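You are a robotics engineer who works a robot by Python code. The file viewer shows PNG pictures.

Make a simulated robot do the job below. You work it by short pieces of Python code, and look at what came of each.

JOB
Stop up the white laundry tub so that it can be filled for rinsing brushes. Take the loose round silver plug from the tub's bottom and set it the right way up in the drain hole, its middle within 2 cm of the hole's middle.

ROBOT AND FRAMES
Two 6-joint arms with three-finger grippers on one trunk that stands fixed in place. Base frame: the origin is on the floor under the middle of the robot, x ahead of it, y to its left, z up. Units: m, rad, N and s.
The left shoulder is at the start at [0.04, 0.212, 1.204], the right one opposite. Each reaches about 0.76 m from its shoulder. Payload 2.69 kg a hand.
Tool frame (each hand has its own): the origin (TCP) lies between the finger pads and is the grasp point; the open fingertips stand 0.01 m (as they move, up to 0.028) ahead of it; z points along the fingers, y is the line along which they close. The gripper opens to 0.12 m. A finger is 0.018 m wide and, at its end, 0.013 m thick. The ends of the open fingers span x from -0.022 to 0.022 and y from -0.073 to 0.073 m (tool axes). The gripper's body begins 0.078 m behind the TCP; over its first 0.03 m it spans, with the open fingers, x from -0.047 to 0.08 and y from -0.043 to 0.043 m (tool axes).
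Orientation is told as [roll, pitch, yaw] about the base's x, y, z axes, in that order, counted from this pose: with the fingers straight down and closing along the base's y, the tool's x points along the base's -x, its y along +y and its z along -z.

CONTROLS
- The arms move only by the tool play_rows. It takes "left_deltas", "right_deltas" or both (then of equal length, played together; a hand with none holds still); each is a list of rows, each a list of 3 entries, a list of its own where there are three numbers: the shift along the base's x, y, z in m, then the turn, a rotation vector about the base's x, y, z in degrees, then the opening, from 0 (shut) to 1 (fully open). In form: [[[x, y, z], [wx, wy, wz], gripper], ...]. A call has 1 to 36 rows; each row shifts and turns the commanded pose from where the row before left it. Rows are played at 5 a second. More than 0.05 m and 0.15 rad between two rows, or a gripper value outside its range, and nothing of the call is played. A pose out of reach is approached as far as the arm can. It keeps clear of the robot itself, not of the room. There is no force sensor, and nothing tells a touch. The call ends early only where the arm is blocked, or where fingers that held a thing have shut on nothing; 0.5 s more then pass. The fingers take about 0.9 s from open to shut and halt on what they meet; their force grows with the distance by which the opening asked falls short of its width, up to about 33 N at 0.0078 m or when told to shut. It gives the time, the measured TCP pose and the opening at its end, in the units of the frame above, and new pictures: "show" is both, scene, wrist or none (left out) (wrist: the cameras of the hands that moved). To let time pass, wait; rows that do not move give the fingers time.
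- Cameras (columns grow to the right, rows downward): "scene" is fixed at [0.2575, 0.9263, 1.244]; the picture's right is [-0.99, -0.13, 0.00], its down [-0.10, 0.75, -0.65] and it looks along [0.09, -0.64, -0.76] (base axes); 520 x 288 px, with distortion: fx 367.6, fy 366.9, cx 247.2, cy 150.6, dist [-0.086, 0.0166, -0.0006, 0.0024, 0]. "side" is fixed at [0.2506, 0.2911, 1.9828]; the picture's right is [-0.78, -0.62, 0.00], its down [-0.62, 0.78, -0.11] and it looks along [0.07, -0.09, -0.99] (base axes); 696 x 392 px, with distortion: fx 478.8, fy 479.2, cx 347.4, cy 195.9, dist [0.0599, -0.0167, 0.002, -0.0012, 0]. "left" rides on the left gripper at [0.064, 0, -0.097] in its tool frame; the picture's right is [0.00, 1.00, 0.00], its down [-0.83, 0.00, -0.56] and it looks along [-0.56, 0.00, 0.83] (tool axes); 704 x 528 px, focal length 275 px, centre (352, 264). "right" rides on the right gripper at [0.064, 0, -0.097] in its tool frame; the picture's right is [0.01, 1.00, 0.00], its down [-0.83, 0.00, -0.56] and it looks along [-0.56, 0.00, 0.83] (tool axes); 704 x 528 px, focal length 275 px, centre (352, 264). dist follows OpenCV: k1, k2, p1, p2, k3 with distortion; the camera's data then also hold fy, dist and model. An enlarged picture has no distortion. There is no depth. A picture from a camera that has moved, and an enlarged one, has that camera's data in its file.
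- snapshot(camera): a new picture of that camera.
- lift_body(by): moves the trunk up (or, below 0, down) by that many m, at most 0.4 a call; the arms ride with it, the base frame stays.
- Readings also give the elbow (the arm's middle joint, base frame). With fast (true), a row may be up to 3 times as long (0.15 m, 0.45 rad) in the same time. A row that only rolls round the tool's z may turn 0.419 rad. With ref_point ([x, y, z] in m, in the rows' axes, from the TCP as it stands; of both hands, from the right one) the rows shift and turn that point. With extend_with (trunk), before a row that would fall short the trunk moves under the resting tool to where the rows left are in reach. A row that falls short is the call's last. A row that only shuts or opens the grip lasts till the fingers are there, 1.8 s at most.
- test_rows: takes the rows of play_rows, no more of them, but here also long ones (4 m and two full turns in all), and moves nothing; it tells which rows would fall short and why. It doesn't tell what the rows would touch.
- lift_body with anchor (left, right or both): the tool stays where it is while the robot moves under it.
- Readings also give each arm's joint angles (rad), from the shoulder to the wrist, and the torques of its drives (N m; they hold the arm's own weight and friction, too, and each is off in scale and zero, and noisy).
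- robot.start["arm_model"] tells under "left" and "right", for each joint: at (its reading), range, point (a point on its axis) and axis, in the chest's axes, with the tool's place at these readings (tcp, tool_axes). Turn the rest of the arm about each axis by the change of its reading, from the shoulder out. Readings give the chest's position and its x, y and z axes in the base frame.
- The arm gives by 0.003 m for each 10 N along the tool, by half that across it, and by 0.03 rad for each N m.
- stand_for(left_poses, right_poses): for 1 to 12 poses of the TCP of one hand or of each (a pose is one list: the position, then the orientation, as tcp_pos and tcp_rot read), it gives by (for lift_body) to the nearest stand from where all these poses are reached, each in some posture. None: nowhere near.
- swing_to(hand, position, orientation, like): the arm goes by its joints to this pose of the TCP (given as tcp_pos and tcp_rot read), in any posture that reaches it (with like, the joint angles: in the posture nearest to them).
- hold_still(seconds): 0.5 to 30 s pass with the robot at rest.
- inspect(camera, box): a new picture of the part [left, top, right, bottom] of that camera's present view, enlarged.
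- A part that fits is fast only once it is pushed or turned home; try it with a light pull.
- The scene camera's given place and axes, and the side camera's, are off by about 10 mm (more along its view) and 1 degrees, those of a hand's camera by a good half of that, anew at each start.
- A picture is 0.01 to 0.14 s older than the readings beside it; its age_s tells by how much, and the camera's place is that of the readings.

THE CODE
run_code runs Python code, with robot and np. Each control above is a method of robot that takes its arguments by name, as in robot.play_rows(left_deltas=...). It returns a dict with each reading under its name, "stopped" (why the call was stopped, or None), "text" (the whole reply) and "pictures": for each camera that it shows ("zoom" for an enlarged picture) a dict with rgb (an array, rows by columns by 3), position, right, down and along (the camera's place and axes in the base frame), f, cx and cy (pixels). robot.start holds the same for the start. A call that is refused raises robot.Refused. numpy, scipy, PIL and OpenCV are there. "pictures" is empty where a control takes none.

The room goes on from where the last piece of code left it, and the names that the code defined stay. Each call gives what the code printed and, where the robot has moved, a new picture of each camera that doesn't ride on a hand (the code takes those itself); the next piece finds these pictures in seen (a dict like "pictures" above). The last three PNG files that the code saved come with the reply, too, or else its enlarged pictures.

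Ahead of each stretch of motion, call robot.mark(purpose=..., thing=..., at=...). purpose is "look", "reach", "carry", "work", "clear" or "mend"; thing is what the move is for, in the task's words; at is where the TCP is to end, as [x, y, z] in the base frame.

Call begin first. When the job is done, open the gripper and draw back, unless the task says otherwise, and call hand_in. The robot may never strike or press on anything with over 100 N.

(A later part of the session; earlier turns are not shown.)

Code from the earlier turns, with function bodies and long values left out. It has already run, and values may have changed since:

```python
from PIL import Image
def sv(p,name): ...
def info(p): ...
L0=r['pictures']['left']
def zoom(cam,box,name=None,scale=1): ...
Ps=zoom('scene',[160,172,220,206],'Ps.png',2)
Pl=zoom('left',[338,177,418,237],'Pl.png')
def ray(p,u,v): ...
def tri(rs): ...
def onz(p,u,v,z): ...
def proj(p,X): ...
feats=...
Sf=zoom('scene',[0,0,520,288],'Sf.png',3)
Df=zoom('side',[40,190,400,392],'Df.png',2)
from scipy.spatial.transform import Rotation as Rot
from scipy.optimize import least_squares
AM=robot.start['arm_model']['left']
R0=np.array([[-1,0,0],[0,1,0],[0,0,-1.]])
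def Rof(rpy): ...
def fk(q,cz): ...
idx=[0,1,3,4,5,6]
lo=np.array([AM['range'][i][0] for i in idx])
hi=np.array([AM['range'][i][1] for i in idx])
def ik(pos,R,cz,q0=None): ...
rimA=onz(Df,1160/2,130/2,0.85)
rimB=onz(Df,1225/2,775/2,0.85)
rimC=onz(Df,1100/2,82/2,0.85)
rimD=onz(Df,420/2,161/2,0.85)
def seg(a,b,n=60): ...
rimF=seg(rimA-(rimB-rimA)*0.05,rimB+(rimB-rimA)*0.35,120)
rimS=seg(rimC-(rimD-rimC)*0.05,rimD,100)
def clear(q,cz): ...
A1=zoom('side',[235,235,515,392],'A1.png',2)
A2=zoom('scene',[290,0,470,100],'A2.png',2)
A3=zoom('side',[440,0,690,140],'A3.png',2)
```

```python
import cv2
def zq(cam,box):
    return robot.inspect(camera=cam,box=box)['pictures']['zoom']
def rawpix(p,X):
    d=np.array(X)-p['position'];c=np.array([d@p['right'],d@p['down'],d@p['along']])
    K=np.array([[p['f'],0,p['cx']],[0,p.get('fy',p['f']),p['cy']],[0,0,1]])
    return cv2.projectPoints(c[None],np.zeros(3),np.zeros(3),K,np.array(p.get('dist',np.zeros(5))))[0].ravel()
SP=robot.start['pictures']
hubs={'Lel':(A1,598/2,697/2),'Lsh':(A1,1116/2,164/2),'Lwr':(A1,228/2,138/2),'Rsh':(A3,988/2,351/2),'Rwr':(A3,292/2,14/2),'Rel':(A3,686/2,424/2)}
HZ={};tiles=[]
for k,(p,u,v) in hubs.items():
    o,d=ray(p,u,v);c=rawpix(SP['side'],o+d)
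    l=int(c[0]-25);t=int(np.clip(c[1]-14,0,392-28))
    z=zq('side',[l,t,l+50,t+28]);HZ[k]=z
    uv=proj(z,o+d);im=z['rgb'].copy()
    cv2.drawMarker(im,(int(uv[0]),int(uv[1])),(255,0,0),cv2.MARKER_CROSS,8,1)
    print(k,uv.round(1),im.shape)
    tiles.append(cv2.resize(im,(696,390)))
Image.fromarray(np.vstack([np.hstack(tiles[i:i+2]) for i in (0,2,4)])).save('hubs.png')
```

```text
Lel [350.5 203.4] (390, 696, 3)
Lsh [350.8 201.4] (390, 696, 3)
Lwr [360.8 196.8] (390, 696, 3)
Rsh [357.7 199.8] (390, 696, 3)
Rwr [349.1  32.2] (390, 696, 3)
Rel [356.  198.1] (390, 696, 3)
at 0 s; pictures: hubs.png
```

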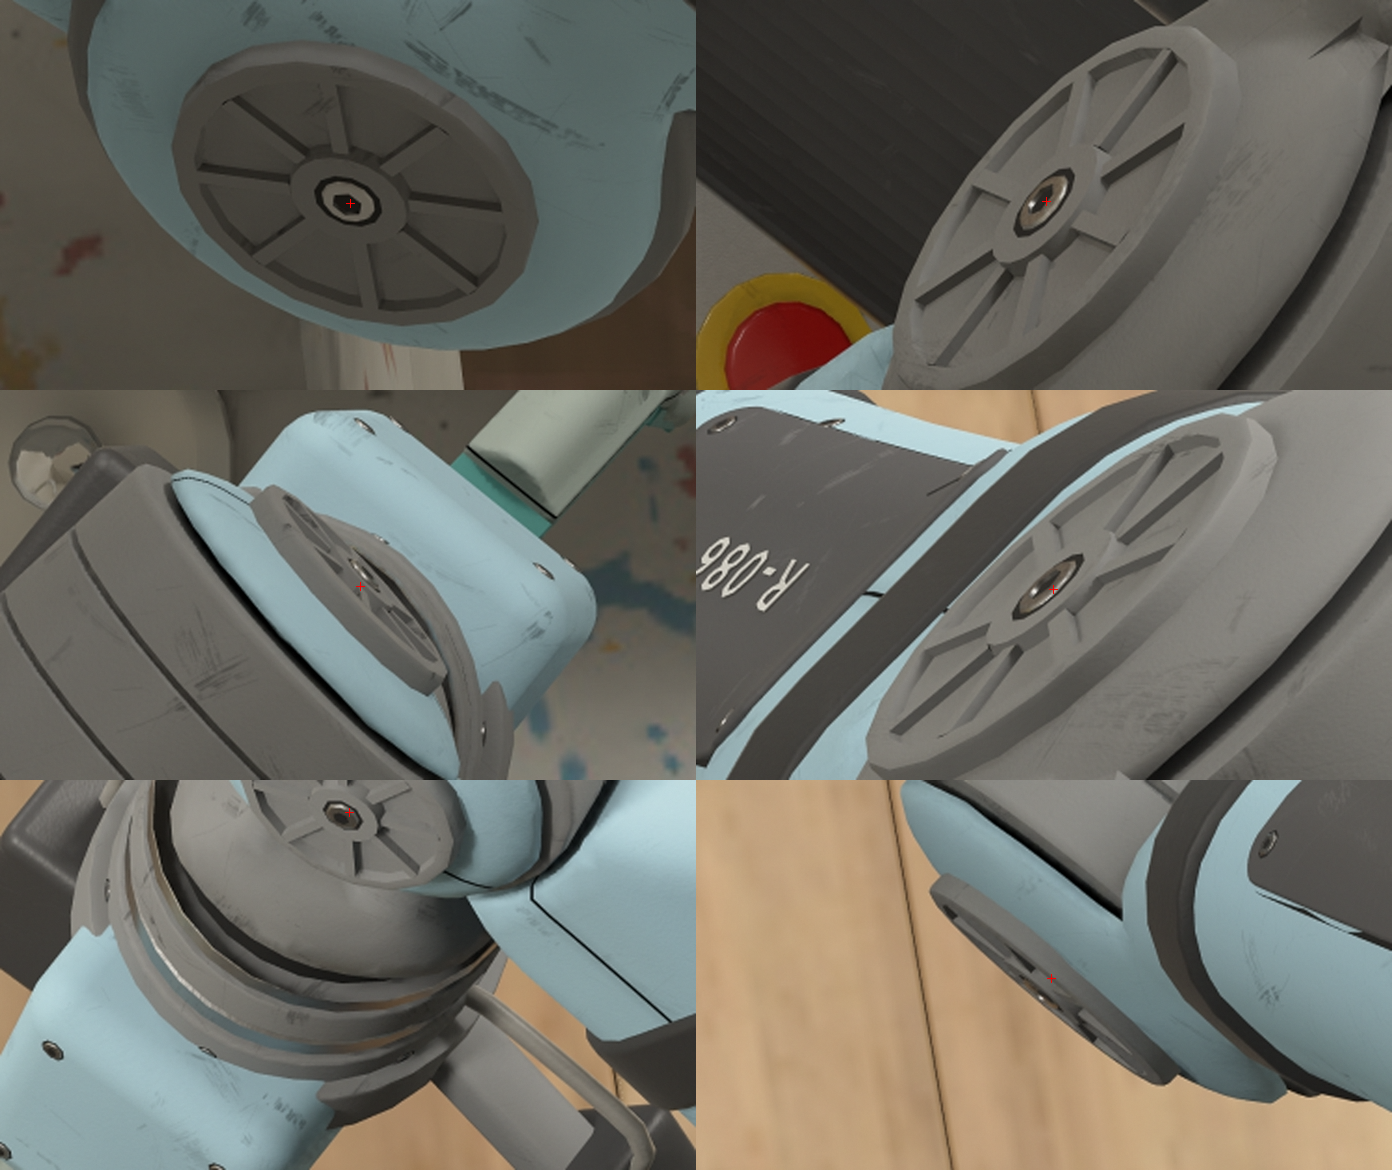

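```python
def mosaic(cam,xr,yr,w,h,S):
    base=SP[cam]
    f=base['f']*S; pad=30
    cx=(base['cx']-xr[0]+pad)*S; cy=(base['cy']-yr[0]+pad)*S
    W=int((xr[1]-xr[0]+2*pad)*S);H=int((yr[1]-yr[0]+2*pad)*S)
    out=np.zeros((H,W,3),np.uint8)
    xs=np.linspace(xr[0],xr[1]-w,int(np.ceil((xr[1]-xr[0]-w)/(w*0.85)))+1).astype(int)
    ys=np.linspace(yr[0],yr[1]-h,int(np.ceil((yr[1]-yr[0]-h)/(h*0.85)))+1).astype(int)
    for y in ys:
        for x in xs:
            z=zq(cam,[int(x),int(y),int(x+w),int(y+h)])
            s=f/z['f'];M=np.array([[s,0,cx-s*z['cx']],[0,s,cy-s*z['cy']]])
            im=cv2.warpAffine(z['rgb'],M,(W,H),flags=cv2.INTER_LINEAR)
            m=cv2.warpAffine((z['rgb'].max(2)>3).astype(np.uint8)*255,M,(W,H))
            m=cv2.erode(m,np.ones((5,5),np.uint8))>250
            out[m]=im[m]
    p={k:z[k] for k in('position','right','down','along')};p.update(f=f,cx=cx,cy=cy,rgb=out)
    return p
MS=mosaic('scene',(0,520),(0,288),130,72,4)
MD=mosaic('side',(80,380),(195,392),139,78,5)
ML=mosaic('left',(0,704),(0,450),234,176,3)
sv(MS,'MS.png');sv(MD,'MD.png');sv(ML,'ML.png')
print(MS['rgb'].shape,MD['rgb'].shape,ML['rgb'].shape)
```

```text
(1392, 2320, 3) (1285, 1800, 3) (1530, 2292, 3)
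at 0 s; pictures: MD.png
```

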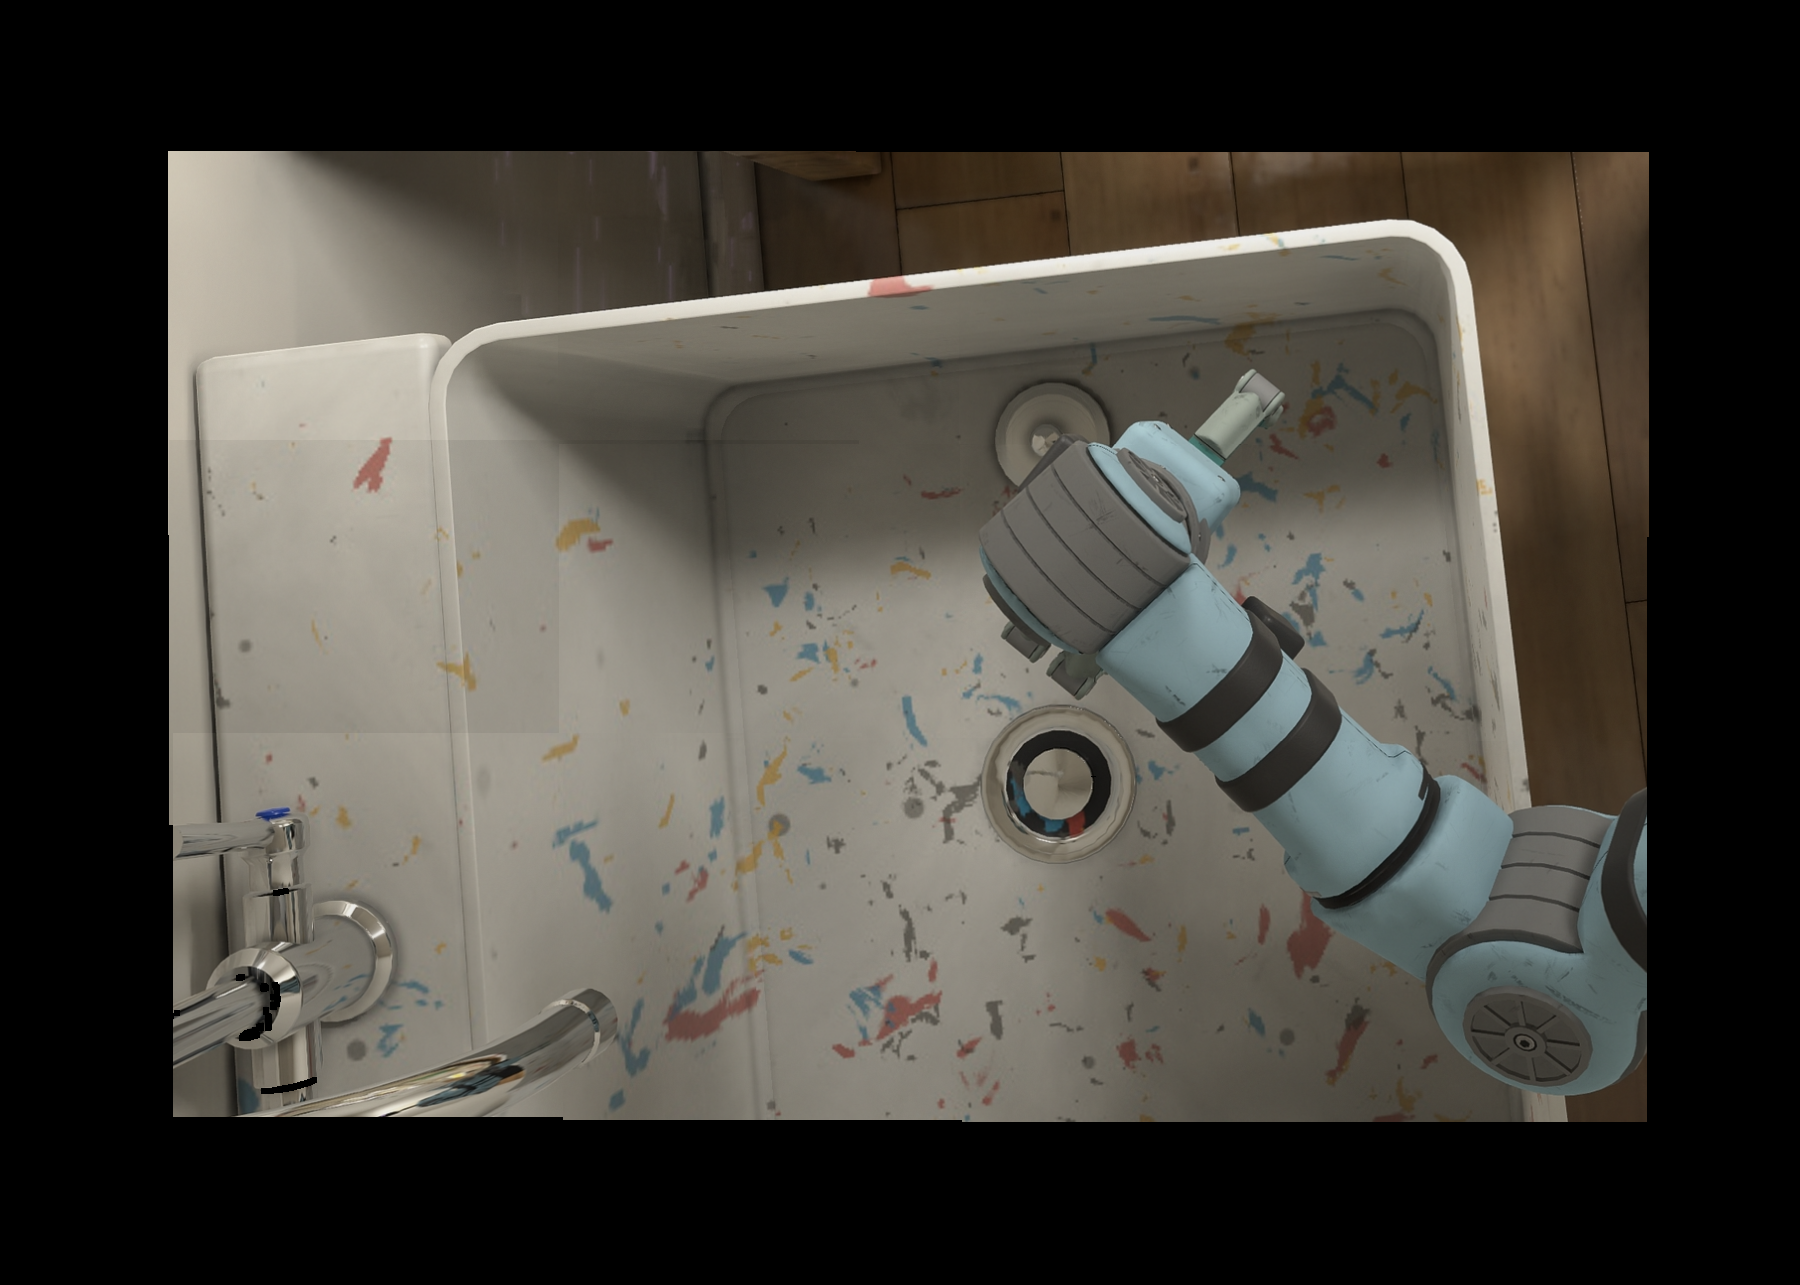

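```python
def projN(p,X):
    d=X-p['position'];z=d@p['along']
    return np.stack([p['cx']+p['f']*(d@p['right'])/z,p['cy']+p['f']*(d@p['down'])/z],-1)
def ortho(p,O,U,V,n,m,res):
    g=np.mgrid[0:m,0:n];X=O+g[1][...,None]*res*U+g[0][...,None]*res*V
    uv=projN(p,X).astype(np.float32)
    return cv2.remap(p['rgb'],uv[...,0],uv[...,1],cv2.INTER_LINEAR)
def hp(im):
    a=np.log(im.astype(np.float32)+8);return cv2.GaussianBlur(a,(0,0),1.0)-cv2.GaussianBlur(a,(0,0),8)
def match(pa,pb,O,U,V,n,m,res=0.0007,half=22,srch=40,thr=0.8):
    A=ortho(pa,O,U,V,n,m,res);B=ortho(pb,O,U,V,n,m,res)
    a=hp(A);b=hp(B)
    mask=cv2.erode((A.max(2)>3).astype(np.uint8),np.ones((61,61),np.uint8))
    pts=cv2.goodFeaturesToTrack(np.clip(a.sum(2),-.8,.8),600,0.005,18,mask=mask,blockSize=9)
    out=[]
    for x,y in pts[:,0].astype(int):
        k=half+srch
        if x<k or y<k or x>=n-k or y>=m-k: continue
        r=cv2.matchTemplate(b[y-k:y+k+1,x-k:x+k+1],a[y-half:y+half+1,x-half:x+half+1],cv2.TM_CCOEFF_NORMED)
        _,mx,_,(i,j)=cv2.minMaxLoc(r)
        if mx<thr or min(i,j)==0 or max(i,j)==2*srch: continue
        dx=0.5*(r[j,i-1]-r[j,i+1])/(r[j,i-1]-2*mx+r[j,i+1]);dy=0.5*(r[j-1,i]-r[j+1,i])/(r[j-1,i]-2*mx+r[j+1,i])
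        x2=x+i+dx-srch;y2=y+j+dy-srch
        out.append((x,y,x2,y2))
    out=np.array(out)
    if len(out)<8: return np.zeros((0,2)),np.zeros((0,2))
    Hm,inl=cv2.findHomography(out[:,:2],out[:,2:],cv2.RANSAC,1.0);out=out[inl.ravel()>0]
    f=lambda xy:O+xy[:,:1]*res*U+xy[:,1:]*res*V
    return projN(pa,f(out[:,:2])),projN(pb,f(out[:,2:]))
ex,ey,ez=np.eye(3)
es=np.array([1,1,0])/2**.5; ew=np.array([-1,1,0])/2**.5
planes={'floor':(np.array([-0.05,0.22,0.532]),ex,ey,1050,1000),
 'side':(np.array([0.29,0.23,0.50]),es,np.array([0.035,-0.035,1.]),800,560),
 'front':(np.array([0.35,0.235,0.50]),ew,np.array([-0.035,-0.035,1.]),900,560),
 'deck':(np.array([0.4,0.5,0.852]),ex,ey,500,500)}
C={'S':MS,'D':MD,'L':ML}
M=[]
for pl,prs in (('floor',('SD','SL','DL')),('side',('SL',)),('front',('SL',)),('deck',('SD',))):
    for pr in prs:
        a,b=match(C[pr[0]],C[pr[1]],*planes[pl]);print(pl,pr,len(a))
        if len(a):M.append((pl,pr[0],pr[1],a,b))
Fz=zoom('scene',[200,76,260,110],'Fz.png',2)
```

```text
floor SD 96
floor SL 111
floor DL 124
side SL 39
front SL 16
deck SD 0
Fz.png (289, 520, 3) {'position': array([0.2575, 0.9263, 1.244 ]), 'right': array([-0.9913, -0.1315,  0.    ]), 'down': array([-0.0999,  0.753 , -0.6504]), 'along': array([ 0.0855, -0.6447, -0.7596]), 'f': 3084.8, 'cx': 405.5, 'cy': 630.3, 'age_s': 0.108}
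at 0 s; pictures: Fz.png
```

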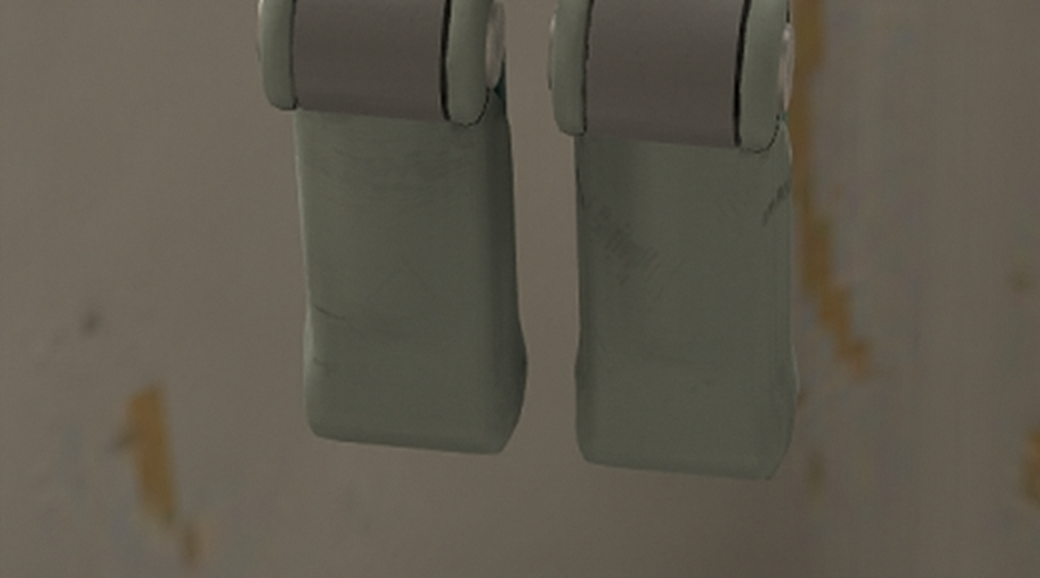

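```python
def corr(p,x):
    # x: shift (camera axes) and rotation (camera axes)
    B=np.array([p['right'],p['down'],p['along']]).T
    u,_,vt=np.linalg.svd(B);B=u@vt
    B2=B@Rot.from_rotvec(x[3:6]).as_matrix()
    q=dict(p);q['position']=np.array(p['position'])+B@x[:3]
    q['right'],q['down'],q['along']=B2.T
    return q
def raysN(p,uv):
    d=p['along']+p['right']*((uv[:,:1]-p['cx'])/p['f'])+p['down']*((uv[:,1:]-p['cy'])/p['f'])
    return d/np.linalg.norm(d,axis=1,keepdims=True)
AR=robot.start['arm_model']['right'];ch=np.array(robot.start['chest position'])
hubpx={'Lel':(347,204),'Lsh':(349,199),'Lwr':(361,180),'Rsh':(351,195),'Rwr':(342,35),'Rel':(346,217)}
hubdef={'Lel':(AM,3,-1,0),'Lsh':(AM,1,1,1),'Lwr':(AM,5,1,2),'Rsh':(AR,1,-1,1),'Rwr':(AR,5,-1,2),'Rel':(AR,3,-1,0)}
tcp0=np.array(robot.start['left_tcp_pos']);Rt0=Rof(robot.start['left_tcp_rot'])
fing=[((207,230),(-0.008,-0.06,0.009)),((219,263),(0.008,-0.06,0.009)),((500,198),(-0.021,0.06,0.009)),((487,235),(-0.005,0.06,0.009)),((482,253),(0.005,0.06,0.009)),((473,284),(0.021,0.06,0.009))]
man=[((Sf,447/3,209/3),(Df,715/2,127/2)),((Sf,168/3,537/3),(Df,372/2,425/2)),((Sf,40/3,437/3),(Df,312/2,266/2))]
sig=np.r_[[.007,.007,.014],[.0125]*3,[.007,.007,.014],[.0125]*3,[.004,.004,.006],[.007]*3]
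def perp(p,u,v,X):
    o,d=ray(p,u,v);return np.cross(X-o,d)
def resid(x,verbose=False):
    X={'S':x[0:6],'D':x[6:12],'L':x[12:18]}
    c={k:corr(C[k],X[k]) for k in X}
    r=[x[:18]/sig]
    for pl,a,b,ua,ub in M:
        da=raysN(c[a],ua);db=raysN(c[b],ub);oa=c[a]['position'];ob=c[b]['position']
        if pl=='floor':
            e=((oa+da*((x[18]-oa[2])/da[:,2:]))-(ob+db*((x[18]-ob[2])/db[:,2:])))[:,:2].ravel()
        else:
            n=np.cross(da,db);n/=np.linalg.norm(n,axis=1,keepdims=True);e=n@(oa-ob)
        if verbose:print(pl,a,b,e.std().round(5))
        r.append(e/0.001)
    for k,(A,j,s,i) in hubdef.items():
        P=np.array(A['point'][j])+ch+s*np.array(A['axis'][j])*x[19+i]
        e=perp(corr(HZ[k],X['D']),*hubpx[k],P);r.append(e/0.002)
        if verbose:print(k,e.round(4))
    e=perp(corr(Fz,X['S']),545/2,458/2,tcp0+np.array([0,0.070,-0.010]));r.append(e/0.002)
    if verbose:print('ftip',e.round(4))
    for uv,t in fing:
        e=perp(corr(L0,X['L']),*uv,tcp0+Rt0@np.array(t));r.append(e/0.0015)
        if verbose:print('f',e.round(4))
    for a,b in man:
        oa,da=ray(corr(a[0],X['S']),*a[1:]);ob,db=ray(corr(b[0],X['D']),*b[1:])
        n=np.cross(da,db);n/=np.linalg.norm(n);r.append([n@(oa-ob)/0.002])
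    return np.concatenate(r)
s=least_squares(resid,np.r_[np.zeros(18),0.53,0.05,0.06,0.04],x_scale=0.01)
resid(s.x,True);print(s.x.round(4));print(np.sqrt(np.diag(np.linalg.inv(s.jac.T@s.jac))).round(4))
XS,XD,XL=s.x[:6],s.x[6:12],s.x[12:18]
def cc(p):
    z=p['position'][2]
    return corr(p,XD if z>1.9 else XS if abs(z-1.244)<1e-3 else XL)
for k,v in feats.items(): print(k,tri([ray(cc(a[0]),*a[1:]) for a in v]))
for a,b in man: print(tri([ray(cc(a[0]),*a[1:]),ray(cc(b[0]),*b[1:])]))
```

```text
floor S D 0.00016
floor S L 0.00015
floor D L 0.0002
side S L 0.00018
front S L 0.00017
Lel [-0.0001 -0.0016 -0.0003]
Lsh [ 0.0004 -0.0005 -0.    ]
Lwr [-0.0007 -0.0017 -0.0003]
Rsh [ 0.001   0.0002 -0.0004]
Rwr [-0.0004 -0.0005  0.0002]
Rel [ 0.0005 -0.0001  0.    ]
ftip [ 0.0057 -0.0022  0.0035]
f [ 0.0031  0.0122 -0.0056]
f [ 0.0032 -0.0124  0.0093]
f [-0.0014  0.0335  0.0183]
f [-0.0018  0.007   0.0029]
f [-0.0016 -0.0076 -0.0053]
f [-0.0014 -0.0307 -0.0182]
[-3.200e-03  8.800e-03 -4.600e-03  4.300e-03  9.200e-03 -2.200e-03
  2.900e-03  1.050e-02  4.000e-03 -3.300e-03 -6.700e-03  6.100e-03
  1.400e-03  5.000e-04  8.200e-03 -7.000e-03  2.600e-03  7.000e-03
  5.402e-01  4.560e-02  5.200e-02  3.590e-02]
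[0.0017 0.0014 0.0015 0.0011 0.002  0.0017 0.0024 0.003  0.0023 0.0024
 0.0019 0.0019 0.0007 0.0006 0.0011 0.0012 0.0016 0.0019 0.0017 0.0018
 0.0019 0.0018]
knobtop (array([0.447 , 0.4722, 0.5651]), [0.0004, 0.0003, 0.0007])
plugc (array([0.4473, 0.4723, 0.5422]), [0.0003, 0.0003, 0.0006])
greydot (array([0.4071, 0.4437, 0.5403]), [0.0001, 0.0001])
smalldot (array([0.4929, 0.5062, 0.5405]), [0.0, 0.0001, 0.0001])
dash (array([0.4056, 0.4203, 0.54  ]), [0.0001, 0.0001, 0.0002])
drain (array([0.3167, 0.6258, 0.5403]), [0.0002, 0.0006, 0.0006])
drain_in (array([0.3169, 0.6256, 0.5422]), [0.0001, 0.0003, 0.0002])
(array([0.5077, 0.4264, 0.8495]), [0.0007, 0.0007])
(array([0.5541, 0.6885, 0.8525]), [0.0002, 0.0002])
(array([0.6441, 0.6401, 0.8539]), [0.0004, 0.0004])
at 0 s; pictures: none, as the robot has not moved
```

View /workdir/runs/start0/MS.png

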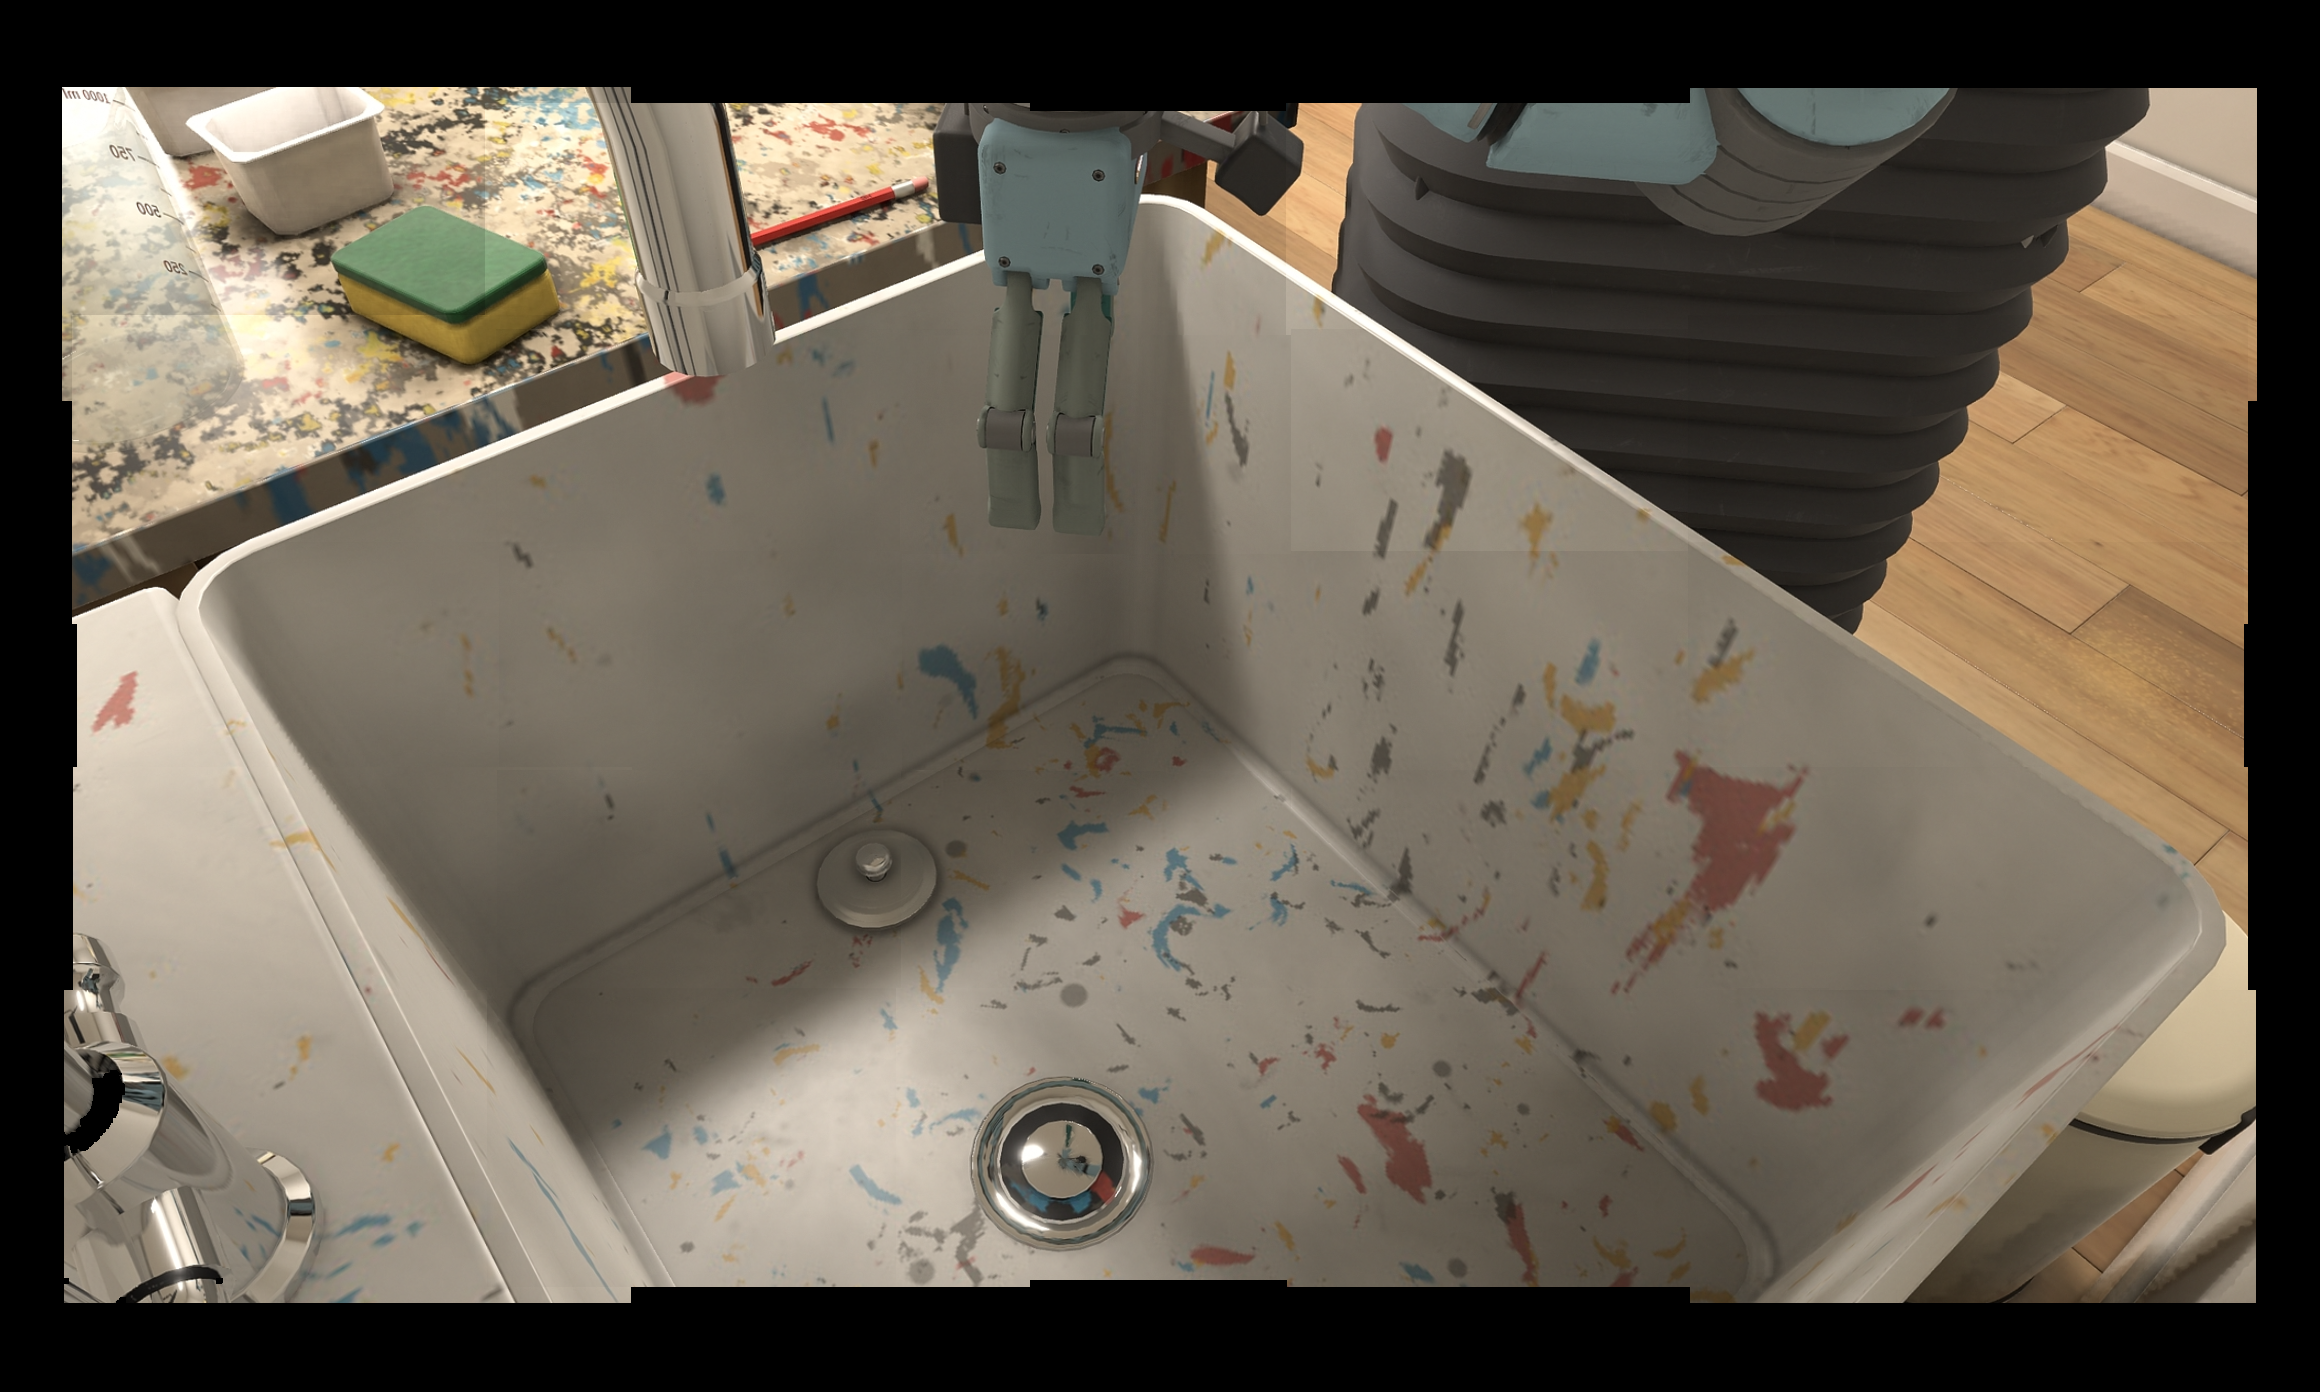

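```python
fing=[(uv,(-t[0],t[1],t[2])) for uv,t in fing]
s=least_squares(resid,np.r_[np.zeros(18),0.53,0.05,0.06,0.04],x_scale=0.01)
resid(s.x,True);print(s.x.round(4).tolist());print(np.sqrt(np.diag(np.linalg.inv(s.jac.T@s.jac))).round(4))
XS,XD,XL=s.x[:6],s.x[6:12],s.x[12:18];ZF=s.x[18];BA0=s.x.copy()
for k,v in feats.items(): print(k,tri([ray(cc(a[0]),*a[1:]) for a in v]))
for a,b in man: print(tri([ray(cc(a[0]),*a[1:]),ray(cc(b[0]),*b[1:])]))
sw=lambda X:np.array([X@es,X@ew,X[2]]).round(4)
for z in (0.85,0.855):
  print('z',z)
  for n,p,u,v in [('front outer',MD,1478,350),('front outer',MD,1527,770),('front outer',MD,1567,1115),('front inner',MD,1461,350),('front inner',MD,1510,770),('front outer S',MS,1335,293),('front outer S',MS,1858,637),('front outer S',MS,2100,797),
   ('side outer',MD,700,299),('side outer',MD,1300,229),('side inner',MD,700,316),('side inner',MD,1300,246),('side outer S',MS,400,479),('side outer S',MS,900,285)]:
    print(n,sw(onz(cc(p),u,v,z)))
for pl,a,b,ua,ub in M:
    if pl in('side','front'):
        P=np.array([sw(tri([ray(cc(C[a]),*x),ray(cc(C[b]),*y)])[0]) for x,y in zip(ua,ub)])
        i=1 if pl=='side' else 0
        A=np.c_[np.ones(len(P)),P[:,1-i],P[:,2]-0.54];co=np.linalg.lstsq(A,P[:,i],rcond=None)[0];print(pl,co,(A@co-P[:,i]).std())
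```

```text
floor S D 0.00015
floor S L 0.00015
floor D L 0.00019
side S L 0.00016
front S L 0.00015
Lel [-0.0006  0.0003  0.0002]
Lsh [-0.0005  0.0001  0.0001]
Lwr [-0.0004 -0.0001 -0.0001]
Rsh [ 0.0004 -0.0002  0.    ]
Rwr [-0.0004 -0.0004  0.0002]
Rel [ 0.0004  0.0001 -0.0001]
ftip [ 0.0005 -0.0002  0.0003]
f [-0.0003  0.0003 -0.0003]
f [ 0.     -0.0004  0.0002]
f [0.0004 0.0003 0.0003]
f [-0.0002 -0.0002 -0.0002]
f [-0.      0.0005  0.0002]
f [ 0.0001 -0.0008 -0.0004]
[0.0015, 0.0042, -0.0053, 0.0049, 0.0087, -0.0043, 0.0019, 0.0086, 0.0047, -0.0061, -0.0045, 0.0032, 0.0002, 0.0004, 0.0015, -0.0066, 0.0048, 0.0054, 0.5485, 0.0453, 0.0521, 0.0364]
[0.0017 0.0014 0.0015 0.0011 0.002  0.0017 0.0025 0.003  0.0023 0.0024
 0.0019 0.0019 0.0007 0.0006 0.0011 0.0012 0.0016 0.0019 0.0017 0.0018
 0.0019 0.0018]
knobtop (array([0.4418, 0.4715, 0.573 ]), [0.0005, 0.0003, 0.0006])
plugc (array([0.4421, 0.4716, 0.5504]), [0.0003, 0.0003, 0.0006])
greydot (array([0.4022, 0.4431, 0.5485]), [0.0001, 0.0001])
smalldot (array([0.4874, 0.5053, 0.5486]), [0.0, 0.0001, 0.0001])
dash (array([0.4008, 0.4198, 0.5483]), [0.0001, 0.0001, 0.0002])
drain (array([0.312 , 0.6239, 0.5486]), [0.0002, 0.0006, 0.0006])
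drain_in (array([0.3122, 0.6236, 0.5504]), [0.0001, 0.0002, 0.0002])
(array([0.5031, 0.4259, 0.8553]), [0.001, 0.001])
(array([0.5488, 0.6865, 0.8579]), [0.0004, 0.0004])
(array([0.6383, 0.6386, 0.8593]), [0.0002, 0.0002])
z 0.85
front outer [0.3881 0.0054 0.85  ]
front outer [0.3875 0.1996 0.85  ]
front outer [0.3872 0.3538 0.85  ]
front inner [0.396  0.0045 0.85  ]
front inner [0.3953 0.1987 0.85  ]
front outer S [0.3775 0.0611 0.85  ]
front outer S [0.3775 0.3471 0.85  ]
front outer S [0.3779 0.4426 0.85  ]
side outer [ 0.7496 -0.0602  0.85  ]
side outer [ 0.4651 -0.0608  0.85  ]
side inner [ 0.7503 -0.0522  0.85  ]
side inner [ 0.466  -0.0528  0.85  ]
side outer S [ 0.7805 -0.0707  0.85  ]
side outer S [ 0.5397 -0.0684  0.85  ]
z 0.855
front outer [0.3881 0.0055 0.855 ]
front outer [0.3875 0.1989 0.855 ]
front outer [0.3872 0.3524 0.855 ]
front inner [0.396  0.0046 0.855 ]
front inner [0.3953 0.198  0.855 ]
front outer S [0.3834 0.0664 0.855 ]
front outer S [0.3834 0.3488 0.855 ]
front outer S [0.3837 0.4431 0.855 ]
side outer [ 0.748  -0.0597  0.855 ]
side outer [ 0.4648 -0.0604  0.855 ]
side inner [ 0.7486 -0.0518  0.855 ]
side inner [ 0.4656 -0.0524  0.855 ]
side outer S [ 0.7813 -0.0637  0.855 ]
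side outer S [ 0.5435 -0.0615  0.855 ]
side [-0.0341339   0.00077866 -0.05653208] 0.00017562940039299394
front [ 0.41422576 -0.00279035 -0.05927616] 0.00028990139823648986
at 0 s; pictures: none, as the robot has not moved
```

```python
def fkT(q,cz):
    R=np.eye(3);t=np.zeros(3);T=[]
    c=np.array([0.0004,0.0009,cz])
    for i in range(7):
        p=np.array(AM['point'][i]);a=np.array(AM['axis'][i])
        if np.linalg.norm(a)>0:
            Ri=Rot.from_rotvec(a/np.linalg.norm(a)*(q[i]-AM['at'][i])).as_matrix()
            t=t+R@(p-Ri@p);R=R@Ri
        T.append((R.copy(),t+c))
    return T
PP=np.array(AM['point']);AX=np.array(AM['axis'])
un=lambda v:v/np.linalg.norm(v)
def ring(c,a,r,n=20):
    a=un(a);u=un(np.cross(a,[0.3,0.5,0.81]));v=np.cross(a,u);t=np.linspace(0,2*np.pi,n,endpoint=False)
    return c+r*(np.cos(t)[:,None]*u+np.sin(t)[:,None]*v)
ua=un(PP[2]-PP[1]);fa=un(PP[5]-PP[4])
def draw(p,sets,name,sc=2):
    im=cv2.resize(p['rgb'],None,fx=sc,fy=sc,interpolation=cv2.INTER_CUBIC);q=cc(p)
    for X,col in sets:
        for u,v in projN(q,np.array(X))*sc: cv2.circle(im,(int(u),int(v)),2,col,-1)
    Image.fromarray(im).save(name)
UP=np.concatenate([ring(PP[1]+ua*d,ua,0.04) for d in np.arange(0.10,0.27,0.03)])
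EL=np.concatenate([ring(PP[3]+AX[3]*d,AX[3],0.04) for d in (-0.035,0,0.035)])
FO=np.concatenate([ring(PP[4]+fa*d,fa,0.035) for d in np.arange(-0.04,0.14,0.03)])
axs=np.r_[seg(PP[1],PP[1]+ua*0.293,30),seg(PP[4]-fa*0.0765,PP[5],30)]
for p,n in((A1,'o1.png'),(A2,'o2.png')):
    draw(p,[(UP+ch,(255,0,0)),(EL+ch,(255,255,0)),(FO+ch,(0,255,0)),(axs+ch,(0,0,255)),(np.r_[seg(PP[1],PP[3],30),seg(PP[3],PP[5],30)]+ch,(255,0,255))],n)
```

```text
at 0 s; pictures: o1.png, o2.png
```

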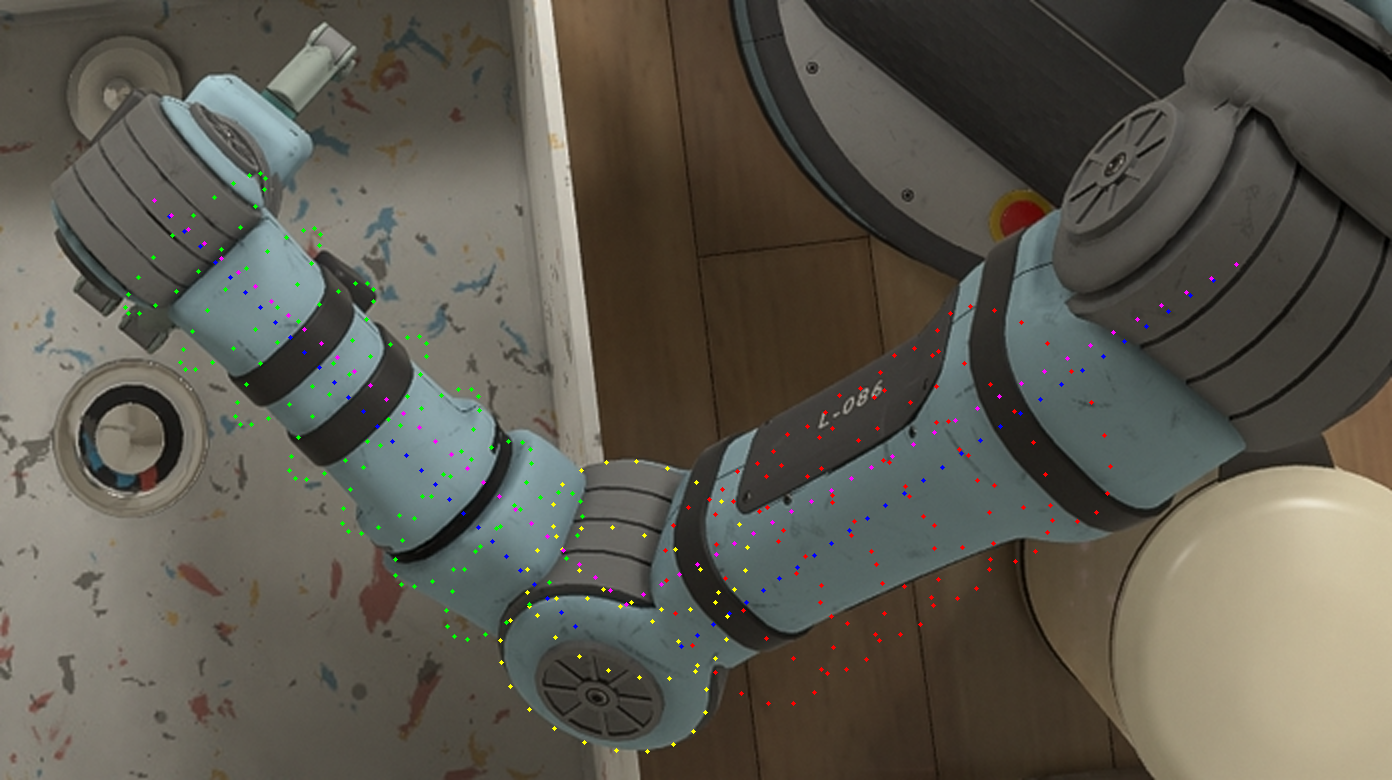

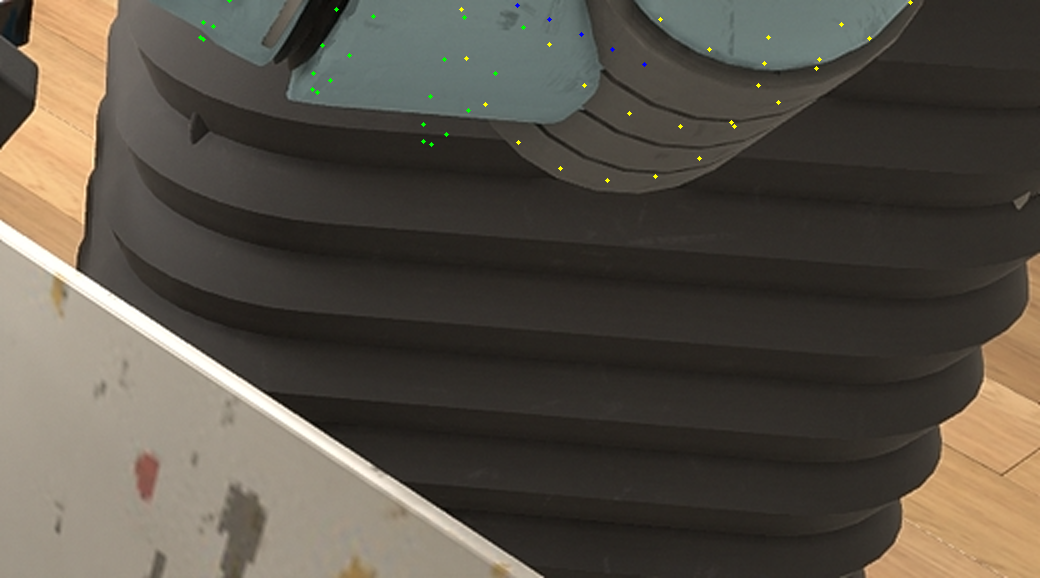

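```python
PL=np.array([0.442,0.4716,ZF])
prof=[(0.0333,0.002,(255,0,0)),(0.027,0.006,(255,255,0)),(0.0058,0.008,(0,255,255)),(0.0098,0.018,(0,255,0)),(0.0098,0.022,(0,0,255)),(0.0005,0.025,(255,0,255))]
for p,n in((Ps,'o1.png'),(Pl,'o2.png')):
    draw(p,[(ring(PL+ez*h,ez,r,24),c) for r,h,c in prof],n)
UP=np.concatenate([ring(PP[1]+(PP[3]-PP[1])*d,PP[3]-PP[1],0.05 if d<0.38 else 0.042,32) for d in np.linspace(0.1,1,40)])
EL=np.concatenate([ring(PP[3]+AX[3]*d,AX[3],0.04,32) for d in np.linspace(-0.04,0.04,9)]+[ring(PP[3]+AX[3]*d,AX[3],0.026,32) for d in (-0.046,0.046)])
F1=np.concatenate([ring(PP[3]+(PP[4]-PP[3])*d,fa,0.039,32) for d in np.linspace(0,1,14)])
F2=np.concatenate([ring(PP[4]+(PP[5]-PP[4])*d,fa,0.037 if d<0.25 else 0.031,32) for d in np.linspace(0,1,24)]+[ring(PP[5]+AX[5]*d,AX[5],0.035,24) for d in np.linspace(-0.036,0.036,7)])
def sd_front(X):
    s_=X@es;dz=X[:,2]-0.859
    inner=0.3955+np.clip(-dz,0,1)*0.0593
    ds=np.maximum(0.3875-s_,s_-inner)
    return np.where(dz>0,np.hypot(np.maximum(ds,0),dz),ds)
def clr(q,cz):
    T=fkT(q,cz);f=lambda X,i:X@T[i][0].T+T[i][1]
    X=np.r_[f(UP,1),f(EL,3),f(F1,3),f(F2,4)]
    d=sd_front(X).min()
    near=(abs(X@es-0.3915)<0.005)
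    vz=X[near,2].min()-0.859 if near.any() else 1
    return d if vz>0 else vz*0.8
DR=np.array([0.312,0.6238,ZF])
def tcp_for(P,lean,yaw,h=0.014,tip=0.028):
    R=Rof([0,-np.radians(lean),np.radians(yaw)]);return P+ez*h-R[:,2]*tip,R
for name,P,yaws in (('plug',PL,(0,30)),('drain',DR+ez*0.003,(45,60))):
  for yaw in yaws:
    for lean in (0,5,10,15,20,25):
        pos,R=tcp_for(P,lean,yaw)
        W=pos-R[:,2]*0.2204;hd=np.hypot(W[0]-0.0402,W[1]-0.2128)
        out=[]
        for L in (0.535,0.533,0.53,0.525,0.52):
            cz=W[2]+np.sqrt(L*L-hd*hd);q,e=ik(pos,R,cz)
            out.append('%.3f q4 %.2f c %.3f'%(cz-1.2038,q[3],clr(q,cz))+('!' if e>5e-4 else ''))
        print(name,yaw,lean,' | '.join(out))
print(np.linalg.norm(PP[3]-PP[1])+np.linalg.norm(PP[5]-PP[3]))
```

```text
plug 0 0 -0.153 q4 0.21 c 0.019 | -0.157 q4 0.38 c -0.002 | -0.164 q4 0.48 c -0.015 | -0.176 q4 0.60 c -0.032 | -0.188 q4 0.69 c -0.045
plug 0 5 -0.121 q4 0.21 c 0.027 | -0.124 q4 0.38 c 0.005 | -0.130 q4 0.48 c -0.007 | -0.141 q4 0.60 c -0.022 | -0.151 q4 0.69 c -0.033
plug 0 10 -0.096 q4 0.21 c 0.033 | -0.099 q4 0.38 c 0.013 | -0.105 q4 0.48 c 0.000 | -0.114 q4 0.60 c -0.012 | -0.123 q4 0.69 c -0.023
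plug 0 15 -0.077 q4 0.21 c 0.033 | -0.080 q4 0.38 c 0.019 | -0.085 q4 0.48 c 0.008 | -0.094 q4 0.60 c -0.005 | -0.102 q4 0.69 c -0.014
plug 0 20 -0.063 q4 0.21 c 0.026 | -0.066 q4 0.38 c 0.013 | -0.071 q4 0.48 c 0.004 | -0.079 q4 0.60 c -0.006 | -0.087 q4 0.69 c -0.014
plug 0 25 -0.054 q4 0.21 c 0.017 | -0.057 q4 0.38 c 0.005 | -0.062 q4 0.48 c -0.003 | -0.069 q4 0.60 c -0.014 | -0.077 q4 0.69 c -0.022
plug 30 0 -0.153 q4 0.21 c 0.019 | -0.157 q4 0.38 c -0.002 | -0.164 q4 0.48 c -0.016 | -0.176 q4 0.60 c -0.032 | -0.188 q4 0.69 c -0.045
plug 30 5 -0.115 q4 0.21 c 0.029 | -0.118 q4 0.38 c 0.007 | -0.124 q4 0.48 c -0.005 | -0.134 q4 0.60 c -0.020 | -0.145 q4 0.69 c -0.031
plug 30 10 -0.085 q4 0.21 c 0.035 | -0.089 q4 0.38 c 0.019 | -0.094 q4 0.48 c 0.006 | -0.103 q4 0.60 c -0.007 | -0.112 q4 0.69 c -0.017
plug 30 15 -0.062 q4 0.21 c 0.028 | -0.065 q4 0.38 c 0.014 | -0.070 q4 0.48 c 0.006 | -0.078 q4 0.60 c -0.005 | -0.086 q4 0.69 c -0.015
plug 30 20 -0.045 q4 0.21 c 0.017 | -0.048 q4 0.38 c 0.005 | -0.052 q4 0.48 c -0.003 | -0.060 q4 0.60 c -0.014 | -0.068 q4 0.69 c -0.021
plug 30 25 -0.033 q4 0.21 c 0.005 | -0.036 q4 0.38 c -0.008 | -0.040 q4 0.48 c -0.015 | -0.047 q4 0.60 c -0.023 | -0.054 q4 0.69 c -0.030
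drain 45 0 -0.182 q4 0.21 c 0.016 | -0.187 q4 0.38 c -0.002 | -0.195 q4 0.48 c -0.018 | -0.209 q4 0.60 c -0.032 | -0.224 q4 0.69 c -0.044
drain 45 5 -0.138 q4 0.21 c 0.022 | -0.142 q4 0.38 c 0.002 | -0.149 q4 0.48 c -0.007 | -0.160 q4 0.60 c -0.018 | -0.172 q4 0.69 c -0.027
drain 45 10 -0.105 q4 0.21 c 0.029 | -0.109 q4 0.38 c 0.012 | -0.115 q4 0.48 c 0.002 | -0.124 q4 0.60 c -0.007 | -0.134 q4 0.69 c -0.014
drain 45 15 -0.080 q4 0.21 c 0.033 | -0.083 q4 0.38 c 0.020 | -0.088 q4 0.48 c 0.013 | -0.097 q4 0.60 c 0.003 | -0.106 q4 0.69 c -0.003
drain 45 20 -0.061 q4 0.21 c 0.024 | -0.064 q4 0.38 c 0.013 | -0.069 q4 0.48 c 0.006 | -0.077 q4 0.60 c -0.002 | -0.085 q4 0.69 c -0.007
drain 45 25 -0.047 q4 0.21 c 0.012 | -0.050 q4 0.38 c 0.003 | -0.055 q4 0.48 c -0.005 | -0.062 q4 0.60 c -0.010 | -0.070 q4 0.69 c -0.014
drain 60 0 -0.182 q4 0.21 c 0.016 | -0.187 q4 0.38 c -0.002 | -0.195 q4 0.48 c -0.018 | -0.209 q4 0.60 c -0.032 | -0.224 q4 0.69 c -0.044
drain 60 5 -0.137 q4 0.21 c 0.022 | -0.142 q4 0.38 c 0.002 | -0.148 q4 0.48 c -0.007 | -0.159 q4 0.60 c -0.018 | -0.171 q4 0.69 c -0.027
drain 60 10 -0.104 q4 0.21 c 0.029 | -0.108 q4 0.38 c 0.013 | -0.113 q4 0.48 c 0.003 | -0.123 q4 0.60 c -0.008 | -0.133 q4 0.69 c -0.015
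drain 60 15 -0.078 q4 0.21 c 0.034 | -0.082 q4 0.38 c 0.021 | -0.087 q4 0.48 c 0.012 | -0.095 q4 0.60 c 0.002 | -0.104 q4 0.69 c -0.004
drain 60 20 -0.059 q4 0.21 c 0.025 | -0.062 q4 0.38 c 0.014 | -0.067 q4 0.48 c 0.007 | -0.074 q4 0.60 c -0.001 | -0.082 q4 0.69 c -0.006
drain 60 25 -0.045 q4 0.21 c 0.014 | -0.048 q4 0.38 c 0.004 | -0.052 q4 0.48 c -0.003 | -0.060 q4 0.60 c -0.009 | -0.067 q4 0.69 c -0.017
0.5349511754773033
at 0 s; pictures: o1.png, o2.png
```

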